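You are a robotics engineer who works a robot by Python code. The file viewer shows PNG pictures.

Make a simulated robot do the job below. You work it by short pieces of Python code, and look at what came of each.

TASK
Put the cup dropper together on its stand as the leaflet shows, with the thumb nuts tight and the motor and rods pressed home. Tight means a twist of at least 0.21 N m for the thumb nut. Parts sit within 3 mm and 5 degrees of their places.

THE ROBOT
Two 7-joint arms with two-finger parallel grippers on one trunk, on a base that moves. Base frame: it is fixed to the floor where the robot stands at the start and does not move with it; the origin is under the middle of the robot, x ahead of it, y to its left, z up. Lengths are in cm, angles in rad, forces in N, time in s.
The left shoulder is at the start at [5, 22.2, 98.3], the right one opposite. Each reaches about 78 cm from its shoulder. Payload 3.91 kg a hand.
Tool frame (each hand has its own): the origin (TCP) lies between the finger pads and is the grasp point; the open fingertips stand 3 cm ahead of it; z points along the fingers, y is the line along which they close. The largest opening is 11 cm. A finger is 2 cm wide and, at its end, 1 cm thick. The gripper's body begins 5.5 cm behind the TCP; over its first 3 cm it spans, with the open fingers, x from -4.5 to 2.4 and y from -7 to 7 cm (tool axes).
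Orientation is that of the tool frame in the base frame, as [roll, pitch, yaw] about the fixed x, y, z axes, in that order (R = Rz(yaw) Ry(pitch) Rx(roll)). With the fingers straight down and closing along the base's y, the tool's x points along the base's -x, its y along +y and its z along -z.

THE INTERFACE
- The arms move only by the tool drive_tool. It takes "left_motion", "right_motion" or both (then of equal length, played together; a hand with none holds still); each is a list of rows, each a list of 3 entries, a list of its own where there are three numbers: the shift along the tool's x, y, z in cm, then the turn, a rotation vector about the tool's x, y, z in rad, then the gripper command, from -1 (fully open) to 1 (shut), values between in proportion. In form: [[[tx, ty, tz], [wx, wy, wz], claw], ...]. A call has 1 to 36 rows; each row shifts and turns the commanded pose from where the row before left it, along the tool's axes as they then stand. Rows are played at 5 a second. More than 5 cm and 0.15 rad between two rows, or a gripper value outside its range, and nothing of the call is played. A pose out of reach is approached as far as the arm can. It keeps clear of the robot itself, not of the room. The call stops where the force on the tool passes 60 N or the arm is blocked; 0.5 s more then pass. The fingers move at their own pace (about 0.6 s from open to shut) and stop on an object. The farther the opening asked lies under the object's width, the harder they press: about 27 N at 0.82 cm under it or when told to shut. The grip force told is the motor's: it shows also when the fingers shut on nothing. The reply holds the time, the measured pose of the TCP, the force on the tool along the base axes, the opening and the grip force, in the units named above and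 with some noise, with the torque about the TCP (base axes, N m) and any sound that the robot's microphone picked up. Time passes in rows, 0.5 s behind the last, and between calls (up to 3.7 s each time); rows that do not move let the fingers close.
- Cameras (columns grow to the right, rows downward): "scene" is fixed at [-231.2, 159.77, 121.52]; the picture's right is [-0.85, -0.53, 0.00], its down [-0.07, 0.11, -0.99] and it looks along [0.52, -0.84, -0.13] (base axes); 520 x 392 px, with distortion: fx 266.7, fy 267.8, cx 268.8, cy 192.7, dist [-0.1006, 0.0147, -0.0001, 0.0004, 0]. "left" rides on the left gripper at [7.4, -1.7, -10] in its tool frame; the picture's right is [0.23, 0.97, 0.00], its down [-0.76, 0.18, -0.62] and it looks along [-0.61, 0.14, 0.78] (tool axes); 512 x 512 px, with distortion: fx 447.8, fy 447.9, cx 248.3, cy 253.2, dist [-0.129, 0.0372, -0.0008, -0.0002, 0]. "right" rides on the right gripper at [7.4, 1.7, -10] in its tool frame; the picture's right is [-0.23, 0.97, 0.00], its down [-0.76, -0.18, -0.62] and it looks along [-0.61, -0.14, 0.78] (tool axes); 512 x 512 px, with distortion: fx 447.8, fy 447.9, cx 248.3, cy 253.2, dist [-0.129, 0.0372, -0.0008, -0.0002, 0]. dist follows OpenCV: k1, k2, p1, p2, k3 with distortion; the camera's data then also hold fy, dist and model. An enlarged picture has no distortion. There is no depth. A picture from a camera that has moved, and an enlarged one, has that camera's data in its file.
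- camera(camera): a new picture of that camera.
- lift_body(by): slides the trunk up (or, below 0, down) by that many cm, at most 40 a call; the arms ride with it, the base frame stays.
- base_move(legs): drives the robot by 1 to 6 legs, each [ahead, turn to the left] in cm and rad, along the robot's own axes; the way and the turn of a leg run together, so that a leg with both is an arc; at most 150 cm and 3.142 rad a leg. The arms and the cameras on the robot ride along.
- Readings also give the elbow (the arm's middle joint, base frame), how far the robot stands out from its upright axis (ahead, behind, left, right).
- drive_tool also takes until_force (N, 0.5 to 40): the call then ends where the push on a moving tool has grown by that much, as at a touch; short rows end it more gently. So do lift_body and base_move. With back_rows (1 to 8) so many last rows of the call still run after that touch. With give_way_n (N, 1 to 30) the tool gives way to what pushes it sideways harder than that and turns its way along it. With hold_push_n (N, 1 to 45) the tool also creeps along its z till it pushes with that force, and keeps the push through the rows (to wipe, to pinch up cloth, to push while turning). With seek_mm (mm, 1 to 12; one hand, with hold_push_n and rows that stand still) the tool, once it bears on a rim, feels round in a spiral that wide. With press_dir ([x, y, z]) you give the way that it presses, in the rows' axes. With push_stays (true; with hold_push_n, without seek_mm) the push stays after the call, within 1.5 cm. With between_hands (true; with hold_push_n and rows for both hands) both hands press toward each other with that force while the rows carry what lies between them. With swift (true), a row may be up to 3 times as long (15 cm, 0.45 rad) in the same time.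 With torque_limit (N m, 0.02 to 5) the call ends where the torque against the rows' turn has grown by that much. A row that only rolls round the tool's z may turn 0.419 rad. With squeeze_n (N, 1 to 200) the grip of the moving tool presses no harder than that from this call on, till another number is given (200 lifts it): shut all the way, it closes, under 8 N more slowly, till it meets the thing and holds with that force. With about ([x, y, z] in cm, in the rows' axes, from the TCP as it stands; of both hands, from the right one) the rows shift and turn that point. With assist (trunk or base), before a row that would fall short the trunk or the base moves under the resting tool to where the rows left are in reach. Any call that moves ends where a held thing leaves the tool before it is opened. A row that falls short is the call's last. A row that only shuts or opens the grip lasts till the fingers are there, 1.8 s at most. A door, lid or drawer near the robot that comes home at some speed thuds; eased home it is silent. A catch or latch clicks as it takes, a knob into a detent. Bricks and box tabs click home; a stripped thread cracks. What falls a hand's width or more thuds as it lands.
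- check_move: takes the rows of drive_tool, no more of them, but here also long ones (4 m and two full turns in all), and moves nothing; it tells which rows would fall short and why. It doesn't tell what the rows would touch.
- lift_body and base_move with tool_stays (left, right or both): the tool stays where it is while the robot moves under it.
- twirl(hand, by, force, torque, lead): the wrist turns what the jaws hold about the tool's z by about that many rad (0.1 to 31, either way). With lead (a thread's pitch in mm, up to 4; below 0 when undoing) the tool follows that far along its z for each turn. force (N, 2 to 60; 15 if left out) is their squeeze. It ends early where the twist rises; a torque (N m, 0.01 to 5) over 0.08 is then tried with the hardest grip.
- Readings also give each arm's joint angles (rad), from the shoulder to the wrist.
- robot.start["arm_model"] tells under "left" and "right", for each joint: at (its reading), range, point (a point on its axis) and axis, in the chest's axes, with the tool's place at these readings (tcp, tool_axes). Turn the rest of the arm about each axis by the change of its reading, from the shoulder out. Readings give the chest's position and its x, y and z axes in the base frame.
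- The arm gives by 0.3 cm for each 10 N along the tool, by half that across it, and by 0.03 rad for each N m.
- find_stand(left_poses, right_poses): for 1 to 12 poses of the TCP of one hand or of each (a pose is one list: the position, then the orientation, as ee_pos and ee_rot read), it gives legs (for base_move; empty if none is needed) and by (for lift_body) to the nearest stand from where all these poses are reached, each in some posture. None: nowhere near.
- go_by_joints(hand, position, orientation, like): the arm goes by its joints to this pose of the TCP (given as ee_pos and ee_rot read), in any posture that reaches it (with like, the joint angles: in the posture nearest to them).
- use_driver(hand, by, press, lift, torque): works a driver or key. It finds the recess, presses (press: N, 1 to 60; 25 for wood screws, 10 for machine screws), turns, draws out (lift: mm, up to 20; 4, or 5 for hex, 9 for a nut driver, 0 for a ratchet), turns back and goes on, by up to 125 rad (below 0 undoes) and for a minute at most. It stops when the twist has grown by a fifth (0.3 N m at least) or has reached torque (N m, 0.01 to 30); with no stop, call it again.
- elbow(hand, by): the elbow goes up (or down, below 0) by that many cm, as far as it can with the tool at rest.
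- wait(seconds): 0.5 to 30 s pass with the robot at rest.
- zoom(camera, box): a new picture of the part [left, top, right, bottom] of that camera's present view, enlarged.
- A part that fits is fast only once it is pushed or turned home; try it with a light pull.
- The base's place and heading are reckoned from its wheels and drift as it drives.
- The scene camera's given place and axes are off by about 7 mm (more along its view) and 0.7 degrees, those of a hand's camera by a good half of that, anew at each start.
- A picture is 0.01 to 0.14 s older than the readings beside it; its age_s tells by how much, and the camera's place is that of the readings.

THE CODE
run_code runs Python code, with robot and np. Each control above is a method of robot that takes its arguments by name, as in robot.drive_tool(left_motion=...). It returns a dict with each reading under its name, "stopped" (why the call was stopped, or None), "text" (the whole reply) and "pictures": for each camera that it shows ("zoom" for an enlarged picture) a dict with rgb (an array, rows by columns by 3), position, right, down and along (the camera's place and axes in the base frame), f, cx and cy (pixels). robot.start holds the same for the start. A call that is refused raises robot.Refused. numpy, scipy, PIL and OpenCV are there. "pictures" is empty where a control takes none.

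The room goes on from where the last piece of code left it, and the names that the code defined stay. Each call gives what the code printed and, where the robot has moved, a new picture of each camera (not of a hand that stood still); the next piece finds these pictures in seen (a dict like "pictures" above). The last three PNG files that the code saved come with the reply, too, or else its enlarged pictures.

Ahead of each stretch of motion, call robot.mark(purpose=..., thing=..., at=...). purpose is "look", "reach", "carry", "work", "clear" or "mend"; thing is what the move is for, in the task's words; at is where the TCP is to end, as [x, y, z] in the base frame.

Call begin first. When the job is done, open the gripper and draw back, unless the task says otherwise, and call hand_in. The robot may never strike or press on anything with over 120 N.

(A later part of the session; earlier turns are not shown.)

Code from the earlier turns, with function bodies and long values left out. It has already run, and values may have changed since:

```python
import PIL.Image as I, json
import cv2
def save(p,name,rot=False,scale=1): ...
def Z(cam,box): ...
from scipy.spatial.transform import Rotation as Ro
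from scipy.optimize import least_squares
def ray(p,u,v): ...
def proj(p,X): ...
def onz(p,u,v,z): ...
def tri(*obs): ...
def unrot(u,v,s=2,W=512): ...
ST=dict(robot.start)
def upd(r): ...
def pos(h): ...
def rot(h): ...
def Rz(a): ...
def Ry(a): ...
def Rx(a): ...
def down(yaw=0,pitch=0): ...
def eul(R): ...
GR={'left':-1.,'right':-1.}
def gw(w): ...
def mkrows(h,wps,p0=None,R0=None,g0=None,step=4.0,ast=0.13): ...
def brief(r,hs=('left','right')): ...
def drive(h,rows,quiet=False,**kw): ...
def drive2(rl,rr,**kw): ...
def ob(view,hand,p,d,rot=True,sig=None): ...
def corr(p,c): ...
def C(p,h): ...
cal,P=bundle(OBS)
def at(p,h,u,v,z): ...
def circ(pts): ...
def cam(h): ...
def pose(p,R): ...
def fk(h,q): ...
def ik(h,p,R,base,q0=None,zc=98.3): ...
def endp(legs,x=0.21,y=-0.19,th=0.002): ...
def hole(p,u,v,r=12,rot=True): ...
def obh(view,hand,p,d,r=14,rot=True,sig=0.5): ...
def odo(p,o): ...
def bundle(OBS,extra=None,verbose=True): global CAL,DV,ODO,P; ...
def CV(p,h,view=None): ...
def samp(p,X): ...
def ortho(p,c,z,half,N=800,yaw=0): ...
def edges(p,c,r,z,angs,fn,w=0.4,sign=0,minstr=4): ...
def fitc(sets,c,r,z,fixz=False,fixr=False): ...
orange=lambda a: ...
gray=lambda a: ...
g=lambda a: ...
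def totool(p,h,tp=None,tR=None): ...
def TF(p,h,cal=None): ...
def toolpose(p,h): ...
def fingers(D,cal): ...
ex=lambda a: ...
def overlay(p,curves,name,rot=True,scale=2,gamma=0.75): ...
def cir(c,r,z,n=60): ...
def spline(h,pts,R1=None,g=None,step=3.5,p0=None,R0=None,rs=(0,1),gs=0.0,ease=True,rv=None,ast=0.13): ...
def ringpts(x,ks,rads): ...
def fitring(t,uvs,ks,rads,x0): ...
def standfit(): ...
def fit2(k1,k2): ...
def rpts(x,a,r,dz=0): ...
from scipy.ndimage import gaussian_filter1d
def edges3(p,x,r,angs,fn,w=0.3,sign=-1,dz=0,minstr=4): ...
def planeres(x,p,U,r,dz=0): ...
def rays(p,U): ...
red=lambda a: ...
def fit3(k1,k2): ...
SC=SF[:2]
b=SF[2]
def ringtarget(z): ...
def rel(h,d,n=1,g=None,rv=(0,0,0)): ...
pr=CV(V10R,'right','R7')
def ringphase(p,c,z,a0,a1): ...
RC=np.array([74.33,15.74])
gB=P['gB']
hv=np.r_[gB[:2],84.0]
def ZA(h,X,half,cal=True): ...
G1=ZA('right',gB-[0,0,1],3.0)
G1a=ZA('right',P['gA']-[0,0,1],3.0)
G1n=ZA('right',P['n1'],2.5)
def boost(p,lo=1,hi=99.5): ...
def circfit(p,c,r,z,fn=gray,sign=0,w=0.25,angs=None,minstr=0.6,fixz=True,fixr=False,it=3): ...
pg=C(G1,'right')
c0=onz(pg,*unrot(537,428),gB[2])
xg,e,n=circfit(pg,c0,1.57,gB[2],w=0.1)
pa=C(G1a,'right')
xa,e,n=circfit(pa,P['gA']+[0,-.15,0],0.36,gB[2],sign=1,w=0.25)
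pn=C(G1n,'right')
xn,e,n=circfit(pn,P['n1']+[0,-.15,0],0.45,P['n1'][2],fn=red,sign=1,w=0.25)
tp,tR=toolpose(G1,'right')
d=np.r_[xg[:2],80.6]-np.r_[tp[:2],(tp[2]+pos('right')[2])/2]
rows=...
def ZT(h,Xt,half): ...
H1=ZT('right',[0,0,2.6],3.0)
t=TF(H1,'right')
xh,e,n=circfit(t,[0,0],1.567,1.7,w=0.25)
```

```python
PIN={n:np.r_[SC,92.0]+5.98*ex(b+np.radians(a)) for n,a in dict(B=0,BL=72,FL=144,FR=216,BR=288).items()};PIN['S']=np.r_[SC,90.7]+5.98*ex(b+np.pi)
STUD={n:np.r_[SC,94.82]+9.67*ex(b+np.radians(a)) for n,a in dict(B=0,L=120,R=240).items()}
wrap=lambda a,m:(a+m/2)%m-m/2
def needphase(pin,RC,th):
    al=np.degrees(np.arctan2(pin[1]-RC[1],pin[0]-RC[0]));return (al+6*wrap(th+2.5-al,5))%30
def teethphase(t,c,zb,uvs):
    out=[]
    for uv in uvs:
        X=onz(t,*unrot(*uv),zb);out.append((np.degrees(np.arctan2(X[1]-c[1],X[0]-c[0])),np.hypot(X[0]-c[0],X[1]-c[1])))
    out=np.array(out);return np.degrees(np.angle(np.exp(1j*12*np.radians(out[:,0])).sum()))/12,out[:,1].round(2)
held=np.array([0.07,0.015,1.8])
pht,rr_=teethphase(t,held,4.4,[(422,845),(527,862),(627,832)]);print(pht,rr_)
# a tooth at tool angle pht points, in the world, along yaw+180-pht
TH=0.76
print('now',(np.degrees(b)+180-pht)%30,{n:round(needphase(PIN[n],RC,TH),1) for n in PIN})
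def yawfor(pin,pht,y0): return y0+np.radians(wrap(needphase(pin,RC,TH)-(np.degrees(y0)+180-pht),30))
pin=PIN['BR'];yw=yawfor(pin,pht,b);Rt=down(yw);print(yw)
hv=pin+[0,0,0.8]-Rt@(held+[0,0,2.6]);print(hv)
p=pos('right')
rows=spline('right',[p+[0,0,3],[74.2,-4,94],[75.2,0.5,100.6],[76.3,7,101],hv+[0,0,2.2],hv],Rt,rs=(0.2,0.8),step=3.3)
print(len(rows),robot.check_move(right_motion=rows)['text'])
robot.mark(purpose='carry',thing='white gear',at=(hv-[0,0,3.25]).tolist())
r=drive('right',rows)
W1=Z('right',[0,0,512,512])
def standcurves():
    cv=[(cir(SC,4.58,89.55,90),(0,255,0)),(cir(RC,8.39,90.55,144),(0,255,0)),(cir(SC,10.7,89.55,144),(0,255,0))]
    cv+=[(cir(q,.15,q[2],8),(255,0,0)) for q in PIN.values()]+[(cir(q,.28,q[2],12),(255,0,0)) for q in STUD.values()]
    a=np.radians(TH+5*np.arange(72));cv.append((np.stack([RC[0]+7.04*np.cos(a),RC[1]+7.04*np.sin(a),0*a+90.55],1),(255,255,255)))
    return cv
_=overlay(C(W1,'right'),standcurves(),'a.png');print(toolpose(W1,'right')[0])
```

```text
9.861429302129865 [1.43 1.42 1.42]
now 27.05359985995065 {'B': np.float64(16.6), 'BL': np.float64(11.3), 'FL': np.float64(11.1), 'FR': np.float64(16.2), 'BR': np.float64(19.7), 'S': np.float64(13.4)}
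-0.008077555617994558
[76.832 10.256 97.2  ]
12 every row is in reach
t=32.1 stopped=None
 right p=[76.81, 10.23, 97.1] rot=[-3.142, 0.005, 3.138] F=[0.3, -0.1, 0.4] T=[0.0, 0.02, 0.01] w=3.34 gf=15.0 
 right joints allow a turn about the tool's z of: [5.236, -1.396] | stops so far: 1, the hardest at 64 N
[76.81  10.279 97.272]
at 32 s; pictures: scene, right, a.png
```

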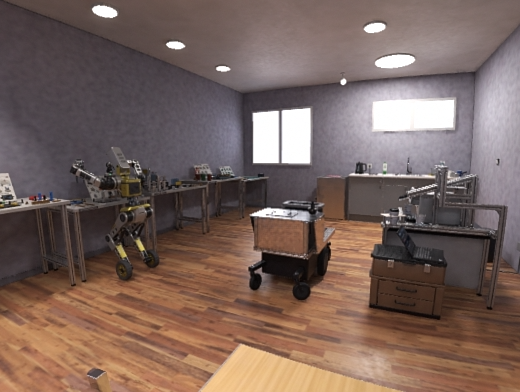

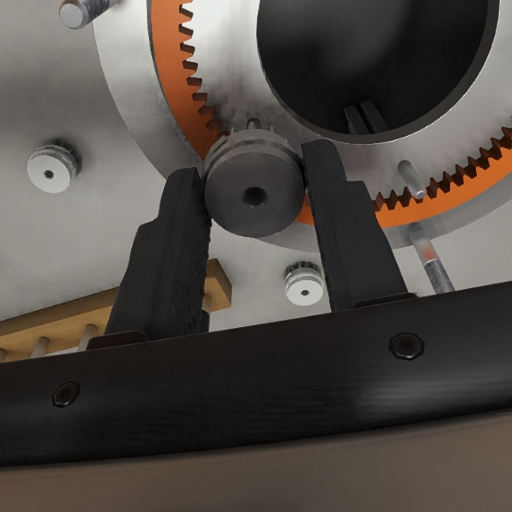

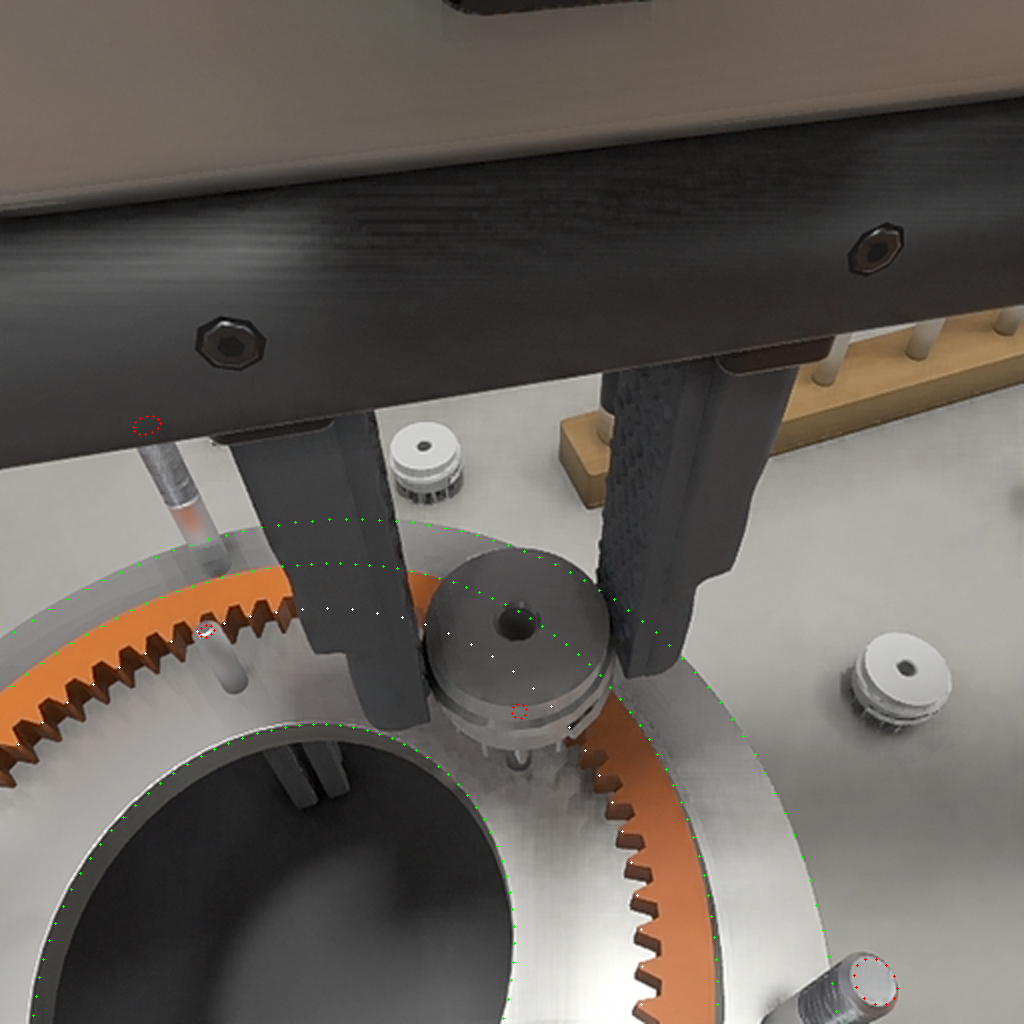

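```python
def handmask(p,h,w,held_r=0,held_z=(1.8,4.4),held_c=(0,0)):
    t=TF(p,h);m=np.zeros(np.asarray(p['rgb']).shape[:2],'uint8')
    def fill(X): cv2.fillConvexPoly(m,cv2.convexHull(np.clip(proj(t,X),-3000,3000).astype('int32')),1)
    for s in(1,-1):
        fill([[x,s*y,z] for x in(-1.2,1.2) for y in(w/2-.15,w/2+1.2) for z in(-5,3.15)])
        fill([[x,s*y,z] for x in(-1.3,1.3) for y in(w/2-.15,w/2+2.0) for z in(-5,1.2)])
    fill([[x,y,z] for x in(-4.5,2.6) for y in(-7,7) for z in(-5.4,-8.5)]) if False else None
    if held_r: fill(np.vstack([cir(held_c,held_r,held_z[0],24),cir(held_c,held_r,held_z[1],24)]))
    vv,uu=np.mgrid[0:m.shape[0],0:m.shape[1]];D=rays(t,np.c_[uu.ravel(),vv.ravel()]).reshape(m.shape+(3,))
    m[(D[...,0]/D[...,2]<-1.06)]=1
    return m
def medges(p,m,c,r,z,fn,sign,w=.2,angs=None,minstr=3):
    angs=np.radians(np.arange(0,360,2.)) if angs is None else angs
    U=edges(p,c,r,z,angs,fn,w,sign,minstr)
    if len(U)==0: return np.zeros((0,2))
    md=cv2.dilate(m,np.ones((9,9),'uint8'));ii=np.clip(np.round(U).astype(int),0,511)
    return U[(md[ii[:,1],ii[:,0]]==0)&(U.min(1)>3)&(U.max(1)<508)]
def shiftcam(p,d):
    q=dict(p);q['position']=p['position']+d[:3];R=Ro.from_rotvec(d[3:6]).as_matrix()
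    for k in('right','down','along'): q[k]=R@p[k]
    return q
def cres(p,U,c,r,z):
    if len(U)==0: return np.zeros(0)
    d=rays(p,U);X=p['position']+d*((z-p['position'][2])/d[:,2])[:,None];return np.hypot(X[:,0]-c[0],X[:,1]-c[1])-r
def resect(p,h,m,circs,pts=(),verbose=True):
    """p: calibrated picture. circs: (centre,r,z,fn,sign[,angs]). Returns the picture with its pose mended."""
    d=np.zeros(6);tp,_=toolpose(p,h)
    for it in range(3):
        q=shiftcam(p,d);Us=[medges(q,m,c[0],c[1],c[2],c[3],c[4],[.3,.15,.1][it],c[5] if len(c)>5 else None) for c in circs]
        def f(d):
            q=shiftcam(p,d);o=[cres(q,U,*c[:3])/0.02/np.sqrt(max(1,len(U)/25)) for U,c in zip(Us,circs)]
            o+=[(proj(q,X)[0]-uv)/0.7 for X,uv in pts]
            return np.concatenate(o+[d[:3]/0.09,d[3:]/0.002])
        d=least_squares(f,d,loss='soft_l1',f_scale=0.7).x
    q=shiftcam(p,d)
    if verbose: print('resect',d[:3].round(2),d[3:].round(4).tolist(),[(len(U),float(np.median(cres(q,U,*c[:3])).round(3)),float(np.median(np.abs(cres(q,U,*c[:3]))).round(3))) for U,c in zip(Us,circs) if len(U)])
    return q,Us
def handfrom(q,h):
    t=TF(q,h);Rt=np.stack([t[k] for k in('right','down','along')],1);Rw=np.stack([q[k] for k in('right','down','along')],1);R=Rw@Rt.T
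    return q['position']-R@t['position'],R
CS=[(SC,4.56,89.55,gray,1),(SC,10.7,89.55,gray,0)]
m=handmask(W1,'right',3.34,1.85)
q,Us=resect(C(W1,'right'),'right',m,CS,[(STUD['R'],unrot(873,981)),(PIN['B'],unrot(206,630))])
hp,hR=handfrom(q,'right');print(hp,eul(hR))
print('gear bottom - pin top',hp+hR@(held+[0,0,2.6])-pin)
def ringfit(q,m):
    U=medges(q,m,RC,8.39,90.55,orange,-1,.25,np.radians(np.arange(0,360,1.5)),minstr=8)
    az=np.arctan2(RC[1]-q['position'][1],RC[0]-q['position'][0])
    s=least_squares(lambda c:np.r_[cres(q,U,c,8.39,90.55),(c-RC)*.3],RC,loss='cauchy',f_scale=.02).x
    a=np.radians(np.arange(0,360,0.1));X=np.stack([s[0]+7.2*np.cos(a),s[1]+7.2*np.sin(a),0*a+90.55],-1)
    uv=proj(q,X);ii=np.clip(np.round(uv).astype(int),0,511);S_=samp(q,X[None])[0];ok=(m[ii[:,1],ii[:,0]]==0)&~np.isnan(S_[:,0])
    g=np.nan_to_num(S_[:,0]-S_[:,2]);g=g-gaussian_filter1d(g,40);ok=cv2.erode(ok.astype('uint8')[None],np.ones((1,61),'uint8'))[0]>0
    ph=[]
    for a0 in range(0,3600,300):
        k=np.arange(a0,a0+300);k=k[ok[k]]
        if len(k)>140: F=(g[k]*np.exp(1j*72*a[k])).sum();ph.append((a0//10,round(float(np.degrees(np.angle(F))/72),2),round(abs(F)/len(k))))
    return s,ph
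print(ringfit(q,m))
H2=ZT('right',[0,0,2.6],3.0);t=TF(H2,'right');print(circfit(t,held,1.56,1.8,w=0.15))
zz=ZT('right',[0,0,5.5],2.5);tq=TF(zz,'right');pt=hR.T@(pin-hp)
_=overlay(boost(tq),[((cir(pin,.3,89.55,24)-hp)@hR,(0,255,0)),(cir(held,1.41,4.4,60),(255,0,0))],'a.png',gamma=1)
```

```text
resect [-0.04 -0.01 -0.1 ] [-0.0013, -0.0017, 0.0027] [(89, 0.011, 0.011), (36, -0.003, 0.012)]
[76.792 10.275 97.184] [-3.1406436415105166, 0.004742023664609629, 3.1383339177586436]
gear bottom - pin top [-0.019  0.014  0.784]
(array([74.251, 15.785]), [(0, 0.54, 30), (240, 1.24, 26)])
(array([0.076, 0.016, 1.56 , 1.8  ]), np.float64(0.003), 72)
at 32 s; pictures: a.png
```

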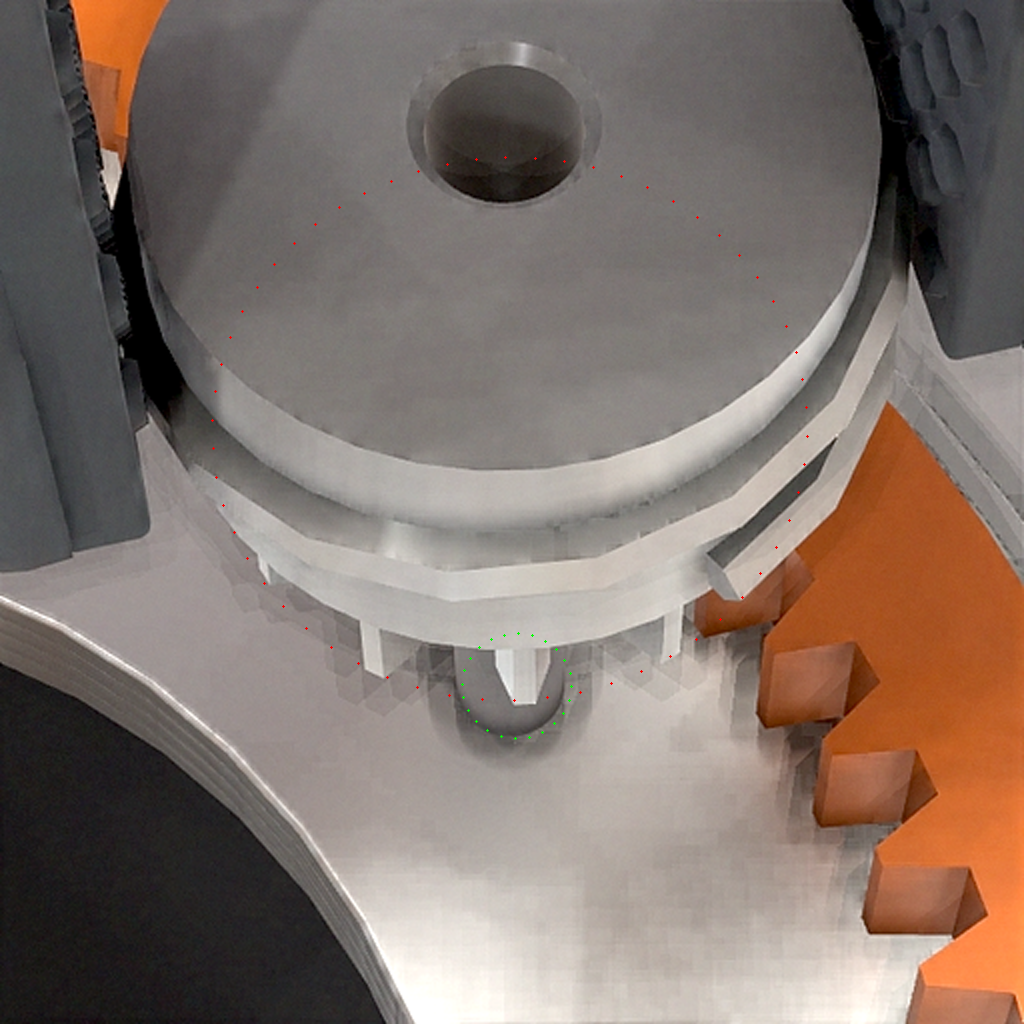

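```python
rows=rel('right',[0.02,0.0,-0.7],1)+rel('right',[0,0,-2.8],7)
r=drive('right',rows,until_force=6)
W2=Z('right',[0,0,512,512])
q,Us=resect(C(W2,'right'),'right',m,CS);hp,hR=handfrom(q,'right');print(hp,'gear bottom',hp+hR@(held+[0,0,2.6]))
_=overlay(q,standcurves(),'a.png')
```

```text
t=34.5 stopped=stopped in row 8 (right hand): the force on the tool changed by as much as was asked; the commanded pose now lies on the row's line, as far along as the tool got
 right p=[76.79, 10.32, 94.3] rot=[-3.14, 0.004, 3.138] F=[-1.8, -1.4, 0.5] T=[-0.09, 0.08, 0.0] w=3.34 gf=15.4 
 right joints allow a turn about the tool's z of: [5.236, -1.396] | stops so far: 1, the hardest at 64 N | stopped in row 8 (right hand): the force on the tool changed by as much as was asked; the commanded pose now lies on the row's line, as far along as the tool got
resect [-0.15  0.06 -0.05] [-0.0027, -0.0032, 0.0002] [(56, 0.007, 0.008), (41, -0.005, 0.009)]
[76.809 10.358 94.229] gear bottom [76.755 10.353 89.829]
at 35 s; pictures: scene, right, a.png
```

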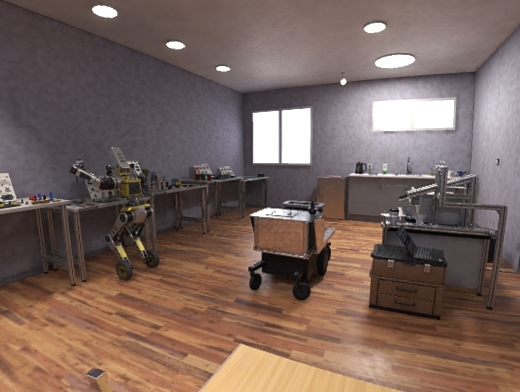

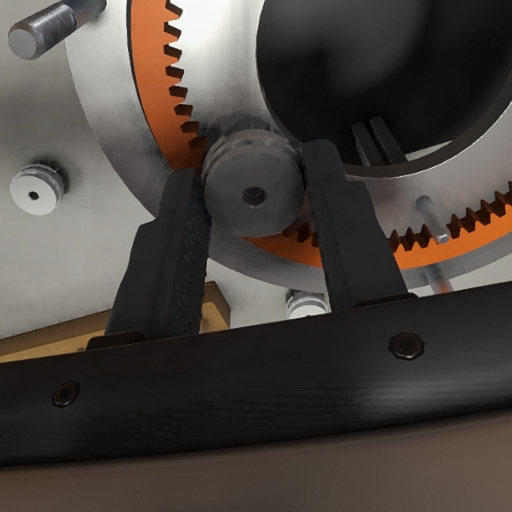

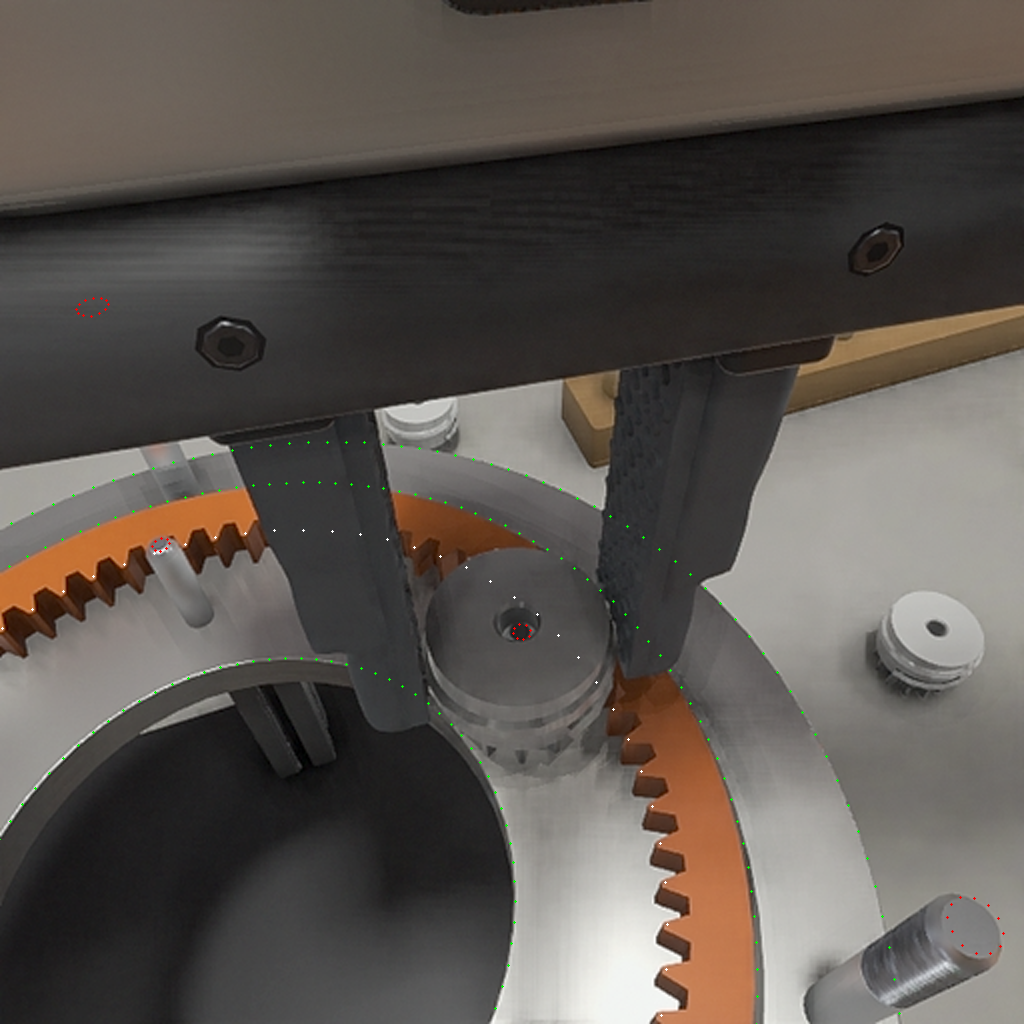

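```python
za=ZT('right',[0,0,3.2],3.0)
robot.mark(purpose='clear',thing='white gear',at=(pos('right')+[0,0,1.5]).tolist())
rows=rel('right',[0,0,0],2,g=gw(4.4))+rel('right',[0,0,1.6],1,g=gw(4.4))
r=drive('right',rows)
W3=Z('right',[0,0,512,512]);m=handmask(W3,'right',4.4,1.85,(3,6))
q,Us=resect(C(W3,'right'),'right',m,CS)
def same(p,q0,p0):
    """give zoom p the mended pose q0 (taken at the same stand)"""
    o=dict(p)
    for k in('position','right','down','along'): o[k]=q0[k]
    return o
zb=same(ZA('right',pin,3.0),q,None)
print(circfit(zb,pin,1.56,92.15,w=0.3),circfit(zb,pin,1.56,92.4,w=0.3))
I.fromarray(np.hstack([boost(za)['rgb'][::-1,::-1],boost(zb)['rgb'][::-1,::-1]])).resize((1536,768),I.LANCZOS).save('a.png')
```

```text
t=35.8 stopped=None
 right p=[77.02, 10.45, 95.86] rot=[-3.14, 0.004, 3.138] F=[0.6, -0.7, 1.2] T=[-0.04, 0.02, 0.02] w=4.43 gf=0.0 
 right joints allow a turn about the tool's z of: [5.236, -1.396] | stops so far: 1, the hardest at 64 N
resect [-0.03  0.11 -0.02] [-0.0011, -0.0025, 0.0002] [(61, 0.009, 0.009), (43, -0.005, 0.009)]
(array([76.885, 10.306,  1.599, 92.15 ]), np.float64(0.009), 72) (array([76.754, 10.336,  1.571, 92.4  ]), np.float64(0.009), 72)
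at 36 s; pictures: scene, right, a.png
```

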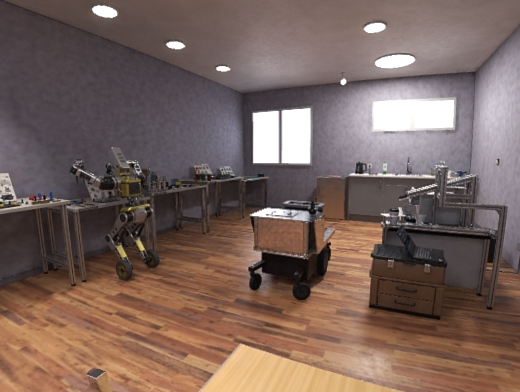

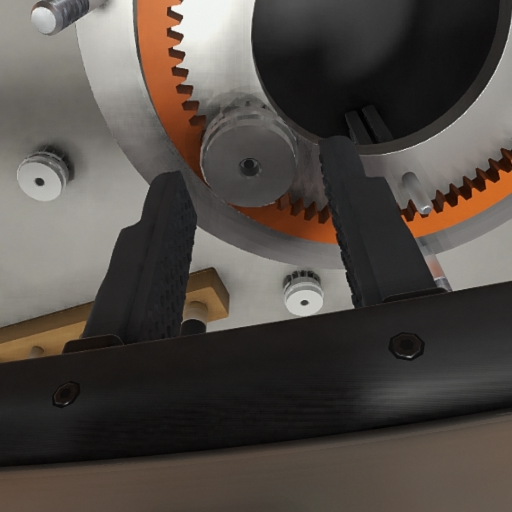

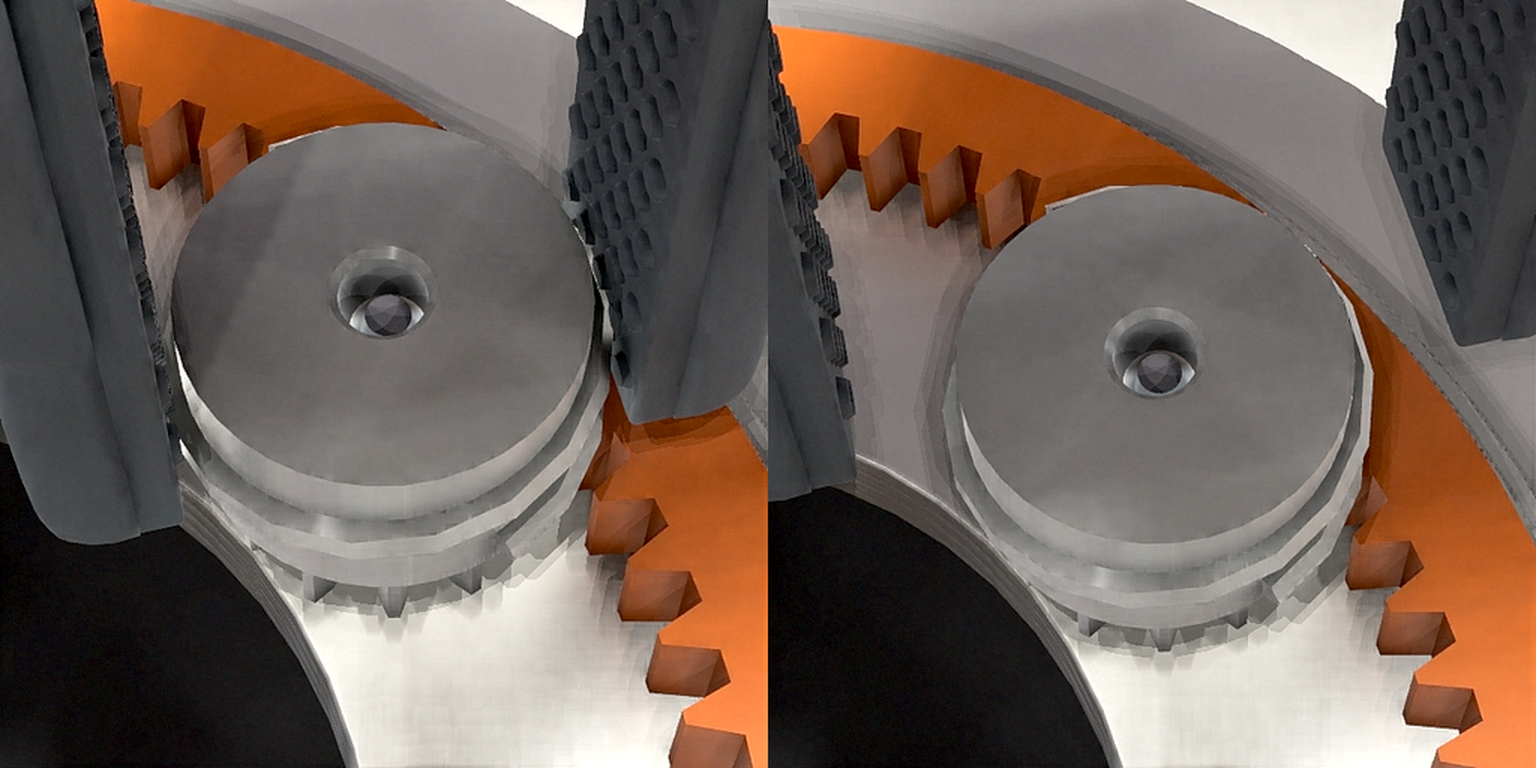

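```python
GH=2.8;GRT=1.335
def toothscore(p,c,zb,up):
    """c centre, zb height of the gear's foot, up=+1 in the world and -1 in the tool frame"""
    az=np.degrees(np.arctan2(p['position'][1]-c[1],p['position'][0]-c[0]));phs=np.arange(0,30,.25)
    def pt(a,r,z): a=np.radians(a);return np.stack([c[0]+r*np.cos(a),c[1]+r*np.sin(a),z+0*a],-1)
    A=az+np.arange(-50,50,.25)
    zs=zb+up*np.linspace(.04,.22,8)
    G=np.nanmean([gray(samp(p,pt(A,GRT,z)[None]))[0] for z in zs],0)
    E=np.abs(gaussian_filter1d(G,2,order=1));E=E/(gaussian_filter1d(E,60)+1e-3)
    B=np.abs(gray(samp(p,pt(A,GRT,zb+up*.07)[None]))[0]-gray(samp(p,pt(A,GRT,zb-up*.09)[None]))[0]);B=gaussian_filter1d(B,5);B=B/(gaussian_filter1d(B,60)+1e-3)
    sc_=[]
    for ph in phs:
        aa=ph+30*np.arange(-12,13);aa=aa[np.abs(aa-az)<45]
        sc_.append(np.mean(np.interp(aa-2.4,A,E)+np.interp(aa+2.4,A,E)+1.5*np.interp(aa,A,B)))
    return float(phs[np.argmax(sc_)]),round(float(np.max(sc_)/np.mean(sc_)),2)
def teethcurve(c,zb,ph,r=GRT):
    a=np.radians(ph+30*np.arange(12));return np.stack([c[0]+r*np.cos(a),c[1]+r*np.sin(a),0*a+zb],1)
print(toothscore(pg,xg,78.905-GH,1),toothscore(TF(H1,'right'),held,4.6,-1),toothscore(TF(H2,'right'),held,4.6,-1),toothscore(pa,xa+[.05,0,0,0],78.905-GH,1))
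GZ=78.9
def hovergear(g,yaw):
    global xg,G1
    G1=ZA('right',np.r_[g[:2],GZ-1],3.0);pg=C(G1,'right');tp,_=toolpose(G1,'right')
    c0=np.array(g[:2])+(tp-pos('right'))[:2]*.5
    xg,e,n=circfit(pg,c0,1.565,GZ,w=0.25);ph=toothscore(pg,xg,GZ-GH,1)
    print('gear',xg,e,n,'teeth',ph,'tool',tp)
    overlay(boost(pg),[(cir(xg,xg[2],xg[3]),(0,255,0)),(teethcurve(xg,GZ-GH,ph[0]),(255,0,0))],'a.png',gamma=1)
    return ph[0]
gA=np.array([81.07,-6.06]);p=pos('right')
rows=spline('right',[p+[0.2,-0.8,2.2],[79,2,98],[80.8,-5,93],[81.07,-6.06,87],np.r_[gA,84]],down(b),rs=(0.1,0.8),g=gw(5.2),gs=0.15)
robot.mark(purpose='reach',thing='white gear',at=[81.07,-6.06,80.65])
r=drive('right',rows);phA=hovergear(gA,b)
```

```text
(27.75, 2.87) (9.25, 2.58) (10.5, 3.22) (23.75, 3.03)
t=38.1 stopped=None
 right p=[80.87, -6.13, 83.85] rot=[3.134, -0.004, -3.024] F=[0.2, -0.2, 0.1] T=[-0.01, -0.02, 0.04] w=5.25 gf=0.1 
 right joints allow a turn about the tool's z of: [5.236, -0.873] | stops so far: 1, the hardest at 64 N
gear [81.123 -6.17   1.631 78.9  ] 0.017 72 teeth (13.0, 1.65) tool [80.791 -6.17  83.912]
at 38 s; pictures: scene, right, a.png
```

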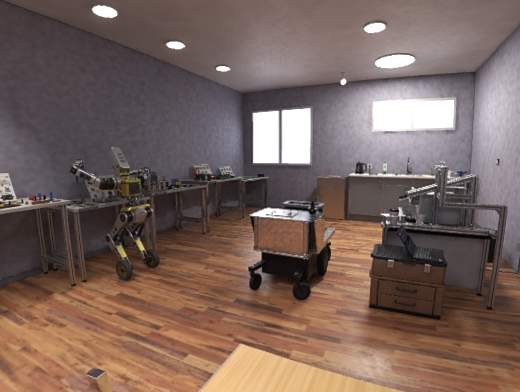

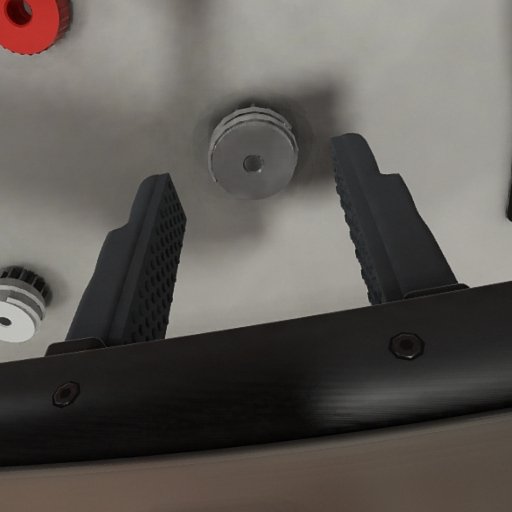

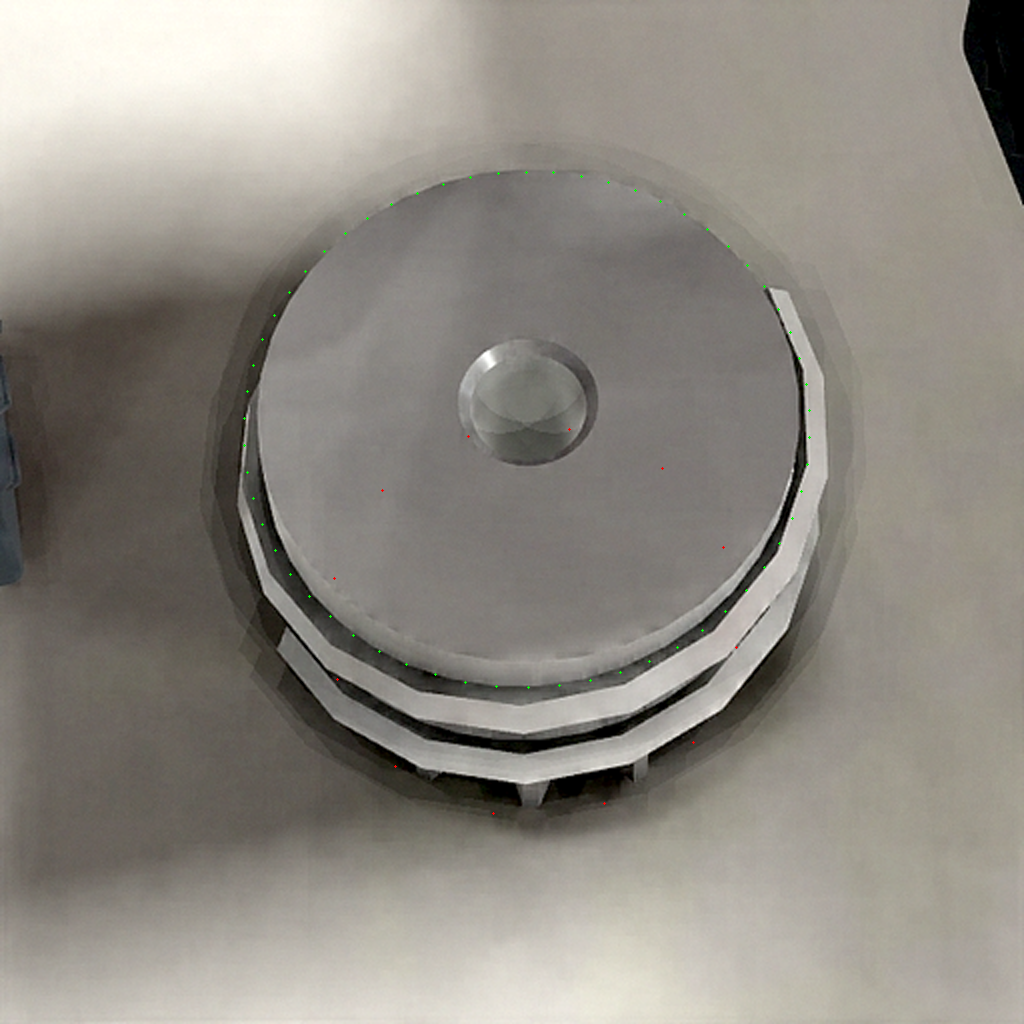

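```python
def findrings(p,c,z,radii,search=0.5,res=0.01,fn=gray,signs=None):
    half=max(radii)+search+.1;s=np.arange(-half,half+1e-9,res);dx,dy=np.meshgrid(s,s,indexing='ij')
    g=np.nan_to_num(fn(samp(p,np.stack([c[0]+dx,c[1]+dy,0*dx+z],-1)))).astype('float32');g=cv2.GaussianBlur(g,(0,0),1.5)
    gx=cv2.Sobel(g,cv2.CV_32F,0,1);gy=cv2.Sobel(g,cv2.CV_32F,1,0);sc0=np.percentile(np.hypot(gx,gy),90)+1e-3
    n=int(search/res);i0=len(s)//2;S_=np.zeros((2*n+1,2*n+1))
    for j,r in enumerate(radii):
        for a in np.linspace(0,2*np.pi,72,endpoint=False):
            i,k=i0+int(round(r*np.cos(a)/res)),i0+int(round(r*np.sin(a)/res))
            d=gx[i-n:i+n+1,k-n:k+n+1]*np.cos(a)+gy[i-n:i+n+1,k-n:k+n+1]*np.sin(a)
            d=np.abs(d) if not signs or signs[j]==0 else np.clip(d*signs[j],0,None)
            S_+=d/(d+sc0)
    S_=cv2.GaussianBlur(S_,(0,0),1.0);i,k=np.unravel_index(np.argmax(S_),S_.shape)
    return np.array([c[0]+s[i0]+(i-n)*res,c[1]+s[i0]+(k-n)*res]),round(float(S_.max()/72/len(radii)),3)
def findscaled(p,c,z0,radii,dz=0.4,**kw):
    o=p['position'];best=None
    for z in z0+np.linspace(-dz,dz,9):
        cc=o[:2]+(np.array(c[:2])-o[:2])*(z-o[2])/(z0-o[2]);x,s=findrings(p,cc,z,radii,**kw)
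        if best is None or s>best[2]: best=(x,z,s)
    return best
def hovergear(g):
    global xg,G1
    G1=ZA('right',np.r_[g[:2],GZ-1],3.0);pg=C(G1,'right');tp,_=toolpose(G1,'right')
    xg,s=findrings(pg,g,GZ,[1.56,.405]);ph=toothscore(pg,xg,GZ-GH,1)
    print('gear',xg,s,'teeth',ph,'tool',tp,findscaled(pg,xg,GZ,[1.56,.405],search=.15))
    overlay(boost(pg),[(cir(xg,1.56,GZ),(0,255,0)),(teethcurve(xg,GZ-GH,ph[0]),(255,0,0))],'a.png',gamma=1)
    return ph[0]
phA=hovergear(gA)
def heldgear(guess=(0,0),z=1.75):
    Hh=ZT('right',[0,0,2.8],3.0);t=TF(Hh,'right');c,z,s=findscaled(t,guess,z,[1.56,.405]);ph=toothscore(t,c,z+GH,-1)
    print('held',c,z,s,'teeth',ph)
    return np.r_[c,z],ph[0],overlay(boost(t),[(cir(c,1.56,z),(0,255,0)),(teethcurve(c,z+GH,ph[0]),(255,0,0))],None,gamma=1)
print(ringfit(q,m))
```

```text
gear [81.21 -6.18] 0.509 teeth (24.0, 2.67) tool [80.791 -6.17  83.912] (array([81.159, -6.186]), np.float64(79.0), 0.5)
(array([74.267, 15.791]), [(0, 0.3, 30), (240, 1.0, 23)])
at 38 s; pictures: a.png
```

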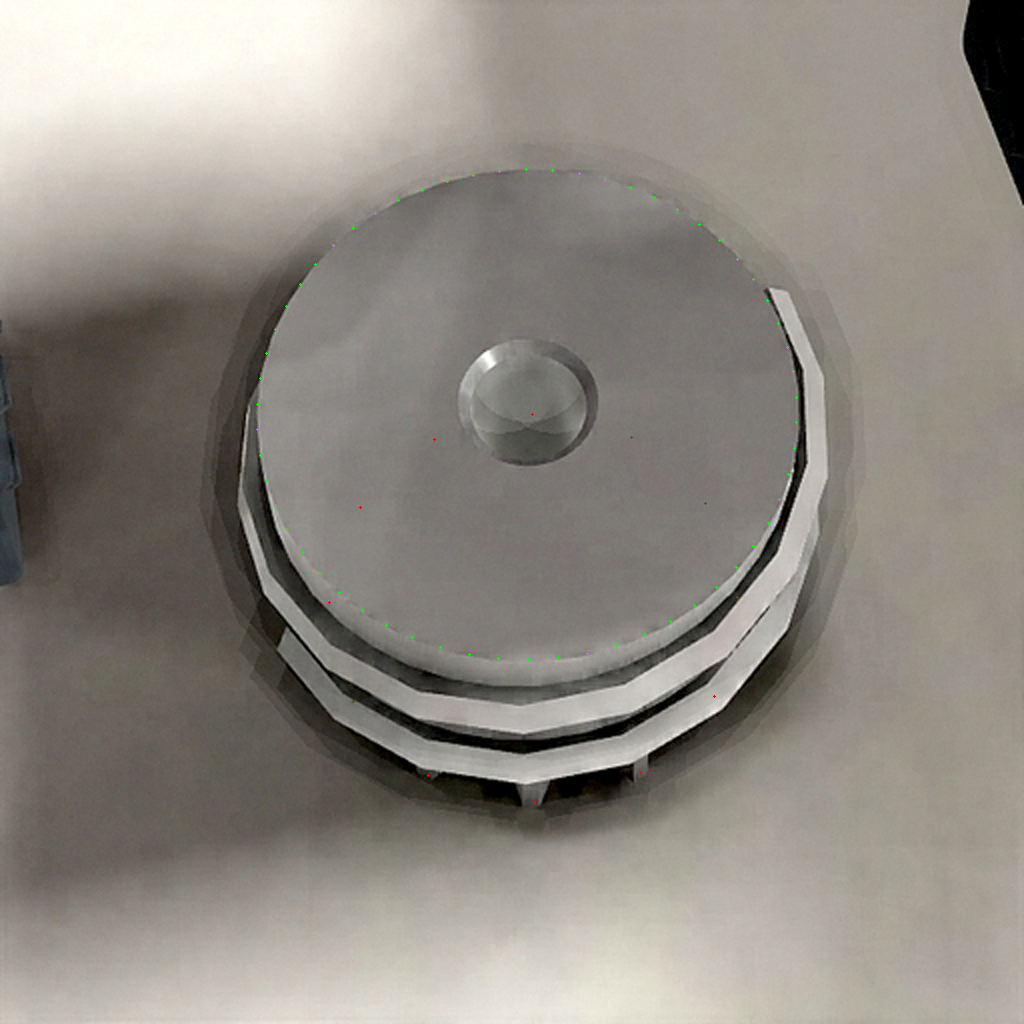

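```python
RC=np.array([74.28,15.78]);TH=0.65
def yawof(R): return float(np.arctan2(-R[1,0],-R[0,0]))
def gripgear():
    tp,tR=toolpose(G1,'right');zt=(tp[2]+pos('right')[2])/2
    d=np.r_[xg[:2],80.62]-np.r_[(tp+tR@[0,0,1.7])[:2],zt]
    g=gw(4.8)
    rows=rel('right',d*[1,1,0.5],1,g=g)+rel('right',d*[0,0,0.35],1,g=g)+rel('right',d*[0,0,0.15],1,g=g)+rel('right',[0,0,0],1,g=1.0)
    return drive('right',rows)
def atpin(pin):
    global held,pht,hp,hR,W1,q,m
    held,pht,im=heldgear(held[:2],held[2])
    W1=Z('right',[0,0,512,512]);m=handmask(W1,'right',3.34,1.85)
    q,Us=resect(C(W1,'right'),'right',m,CS);hp,hR=handfrom(q,'right')
    print('reading',pos('right'),'fit',hp,'gear foot - pin top',hp+hR@(held+[0,0,GH])-pin,'ring',ringfit(q,m))
    print('teeth now',(np.degrees(yawof(hR))+180-pht)%30,'needed',needphase(pin,RC,TH))
    I.fromarray(np.hstack([im,overlay(q,standcurves(),None)])).resize((1536,768),I.LANCZOS).save('a.png')
gripgear()
held,pht,im=heldgear()
pin=PIN['B'];Rt=down(yawfor(pin,pht,b));hv=pin+[0,0,0.7]-Rt@(held+[0,0,GH]);print(hv,yawof(Rt))
p=pos('right')
assert 3.1<ST['right_gripper_width']<3.6
rows=spline('right',[p+[0,0,3],[81,-5,93],[80.7,1,99.5],[80.3,11,100.8],hv+[0,-0.5,2.6],hv],Rt,rs=(0.2,0.8),step=3.4)
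robot.mark(purpose='carry',thing='white gear',at=(hv-[0,0,3.15]).tolist())
r=drive('right',rows);atpin(pin)
```

```text
t=40.0 stopped=None
 right p=[81.18, -6.09, 80.52] rot=[3.134, -0.004, -3.024] F=[0.0, 0.0, 0.6] T=[0.03, -0.02, -0.01] w=3.33 gf=15.8 
 right joints allow a turn about the tool's z of: [5.236, -0.873] | stops so far: 1, the hardest at 64 N
held [0.081 0.033] 1.65 0.425 teeth (12.5, 3.76)
[80.261 16.383 97.15 ] 0.01194809318999468
t=43.0 stopped=None
 right p=[80.48, 16.31, 97.01] rot=[-3.136, -0.001, -3.13] F=[0.4, 0.8, -0.6] T=[0.04, 0.0, 0.01] w=3.33 gf=15.9 
 right joints allow a turn about the tool's z of: [5.411, -1.222] | stops so far: 1, the hardest at 64 N
held [0.02 0.01] 1.75 0.403 teeth (14.0, 2.89)
resect [ 0.08 -0.02  0.06] [0.0015, -0.0014, 0.0] [(82, 0.002, 0.007), (35, -0.003, 0.01)]
reading [80.48 16.31 97.01] fit [80.308 16.303 97.05 ] gear foot - pin top [ 0.116 -0.112  0.5  ] ring (array([74.24 , 15.727]), [(30, 0.42, 17), (270, 1.05, 8), (300, 0.96, 7)])
teeth now 16.478897209707043 needed 18.184575313015706
at 43 s; pictures: scene, right, a.png
```

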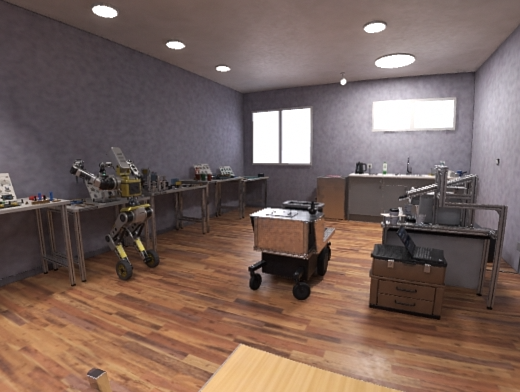

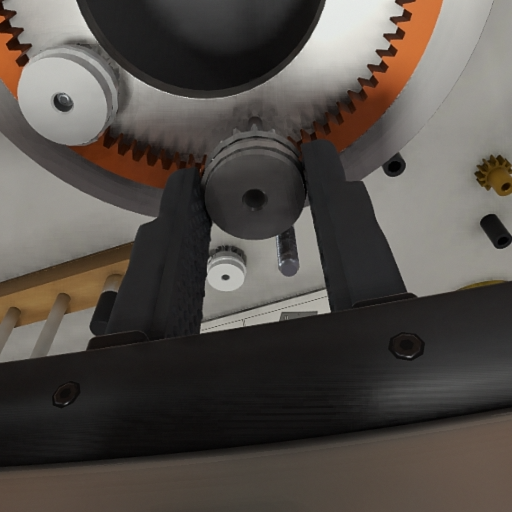

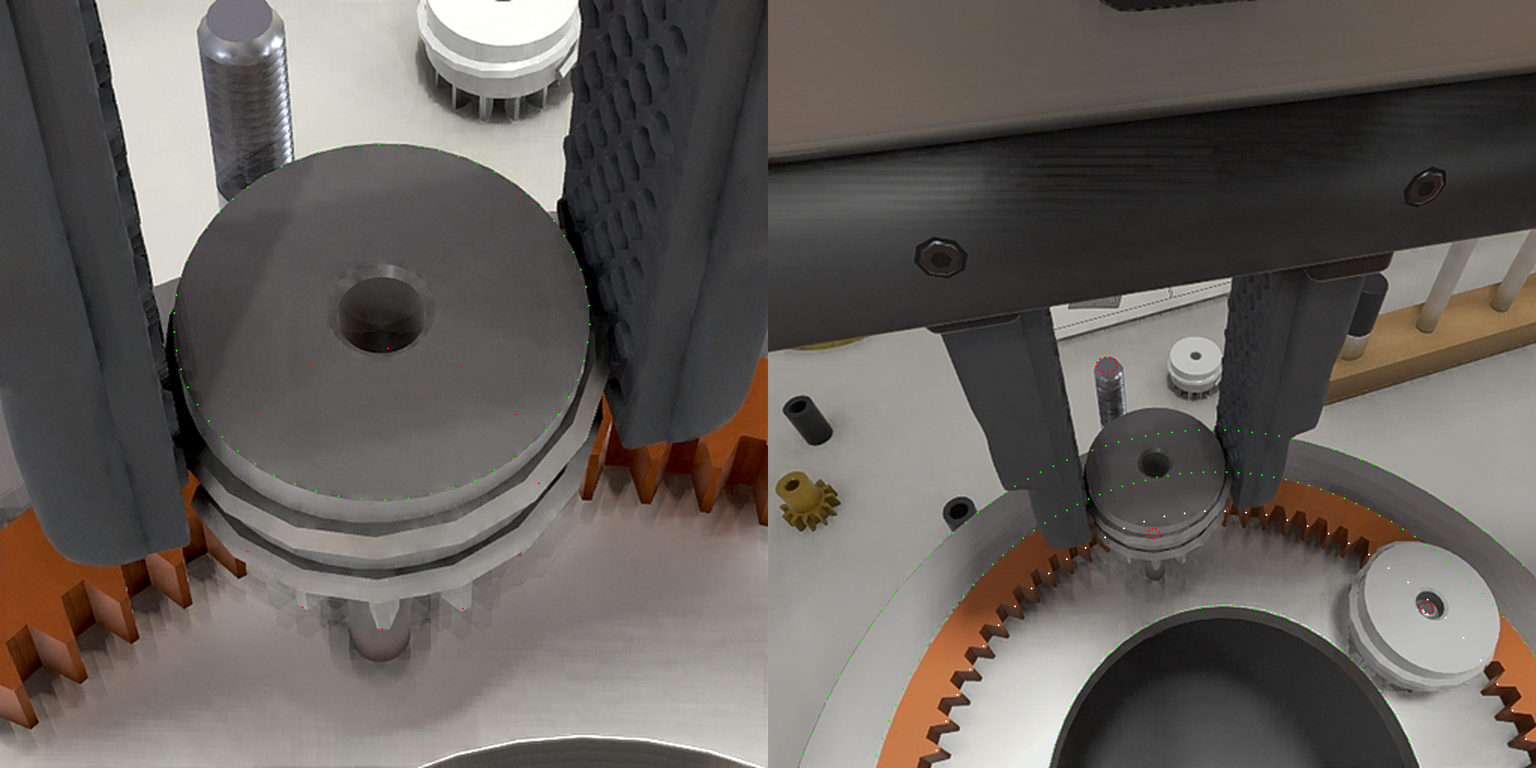

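```python
def seatgear(pin,dyaw=0.0):
    off=hp+hR@(held+[0,0,GH])-pin
    rows=rel('right',[-off[0],-off[1],-(off[2]-0.15)],1,rv=[0,0,dyaw])+rel('right',[0,0,-3.0],7)
    r=drive('right',rows,until_force=5)
    W=Z('right',[0,0,512,512]);q2,_=resect(C(W,'right'),'right',m,CS);hp2,hR2=handfrom(q2,'right')
    foot=hp2+hR2@(held+[0,0,GH]);print('gear foot',foot,'pin',pin)
    globals()['imseat']=boost(ZT('right',[0,0,3.2],3.2))['rgb'][::-1,::-1];I.fromarray(imseat).save('b.png')
    return foot[2]
def leave(pts,R,g=gw(5.2),gs=0.25,rs=(0.15,0.85),gopen=gw(4.3),h='right',step=3.5):
    rows=rel(h,[0,0,0],2,g=gopen);GR[h]=gopen
    return drive(h,rows+spline(h,pts,R,rs=rs,g=g,gs=gs,step=step))
zf=seatgear(pin)
if zf<89.8:
    gE=P['gE'][:2].copy();p=pos('right')
    robot.mark(purpose='reach',thing='white gear',at=[float(gE[0]),float(gE[1]),80.6])
    leave([p+[0,0,3],p+[0.5,-1,6],[88,12,100.3],[96.3,10.4,96],np.r_[gE,88],np.r_[gE,84]],down(b))
    hovergear(gE)
```

```text
t=45.4 stopped=stopped in row 8 (right hand): the force on the tool changed by as much as was asked; the commanded pose now lies on the row's line, as far along as the tool got
 right p=[80.15, 16.31, 94.09] rot=[-3.136, 0.001, -3.13] F=[-0.1, 0.1, 0.9] T=[-0.03, 0.0, 0.02] w=3.33 gf=16.4 
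 right joints allow a turn about the tool's z of: [5.236, -1.222] | stops so far: 1, the hardest at 64 N | stopped in row 8 (right hand): the force on the tool changed by as much as was asked; the commanded pose now lies on the row's line, as far along as the tool got
resect [-0.11  0.08 -0.08] [0.0014, -0.007, -0.0] [(71, 0.005, 0.006), (37, -0.003, 0.005)]
gear foot [80.123 16.396 89.572] pin [80.179 16.415 92.   ]
t=48.9 stopped=None
 right p=[97.36, 10.21, 83.91] rot=[-3.137, 0.0, -3.022] F=[0.2, 0.0, -0.3] T=[0.02, -0.02, -0.01] w=5.2 gf=0.0 
 right joints allow a turn about the tool's z of: [5.585, -0.524] | stops so far: 1, the hardest at 64 N
gear [97.481 10.183] 0.478 teeth (4.0, 2.25) tool [97.212 10.217 84.148] (array([97.381, 10.193]), np.float64(79.10000000000001), 0.53)
at 49 s; pictures: scene, right, b.png, a.png
```

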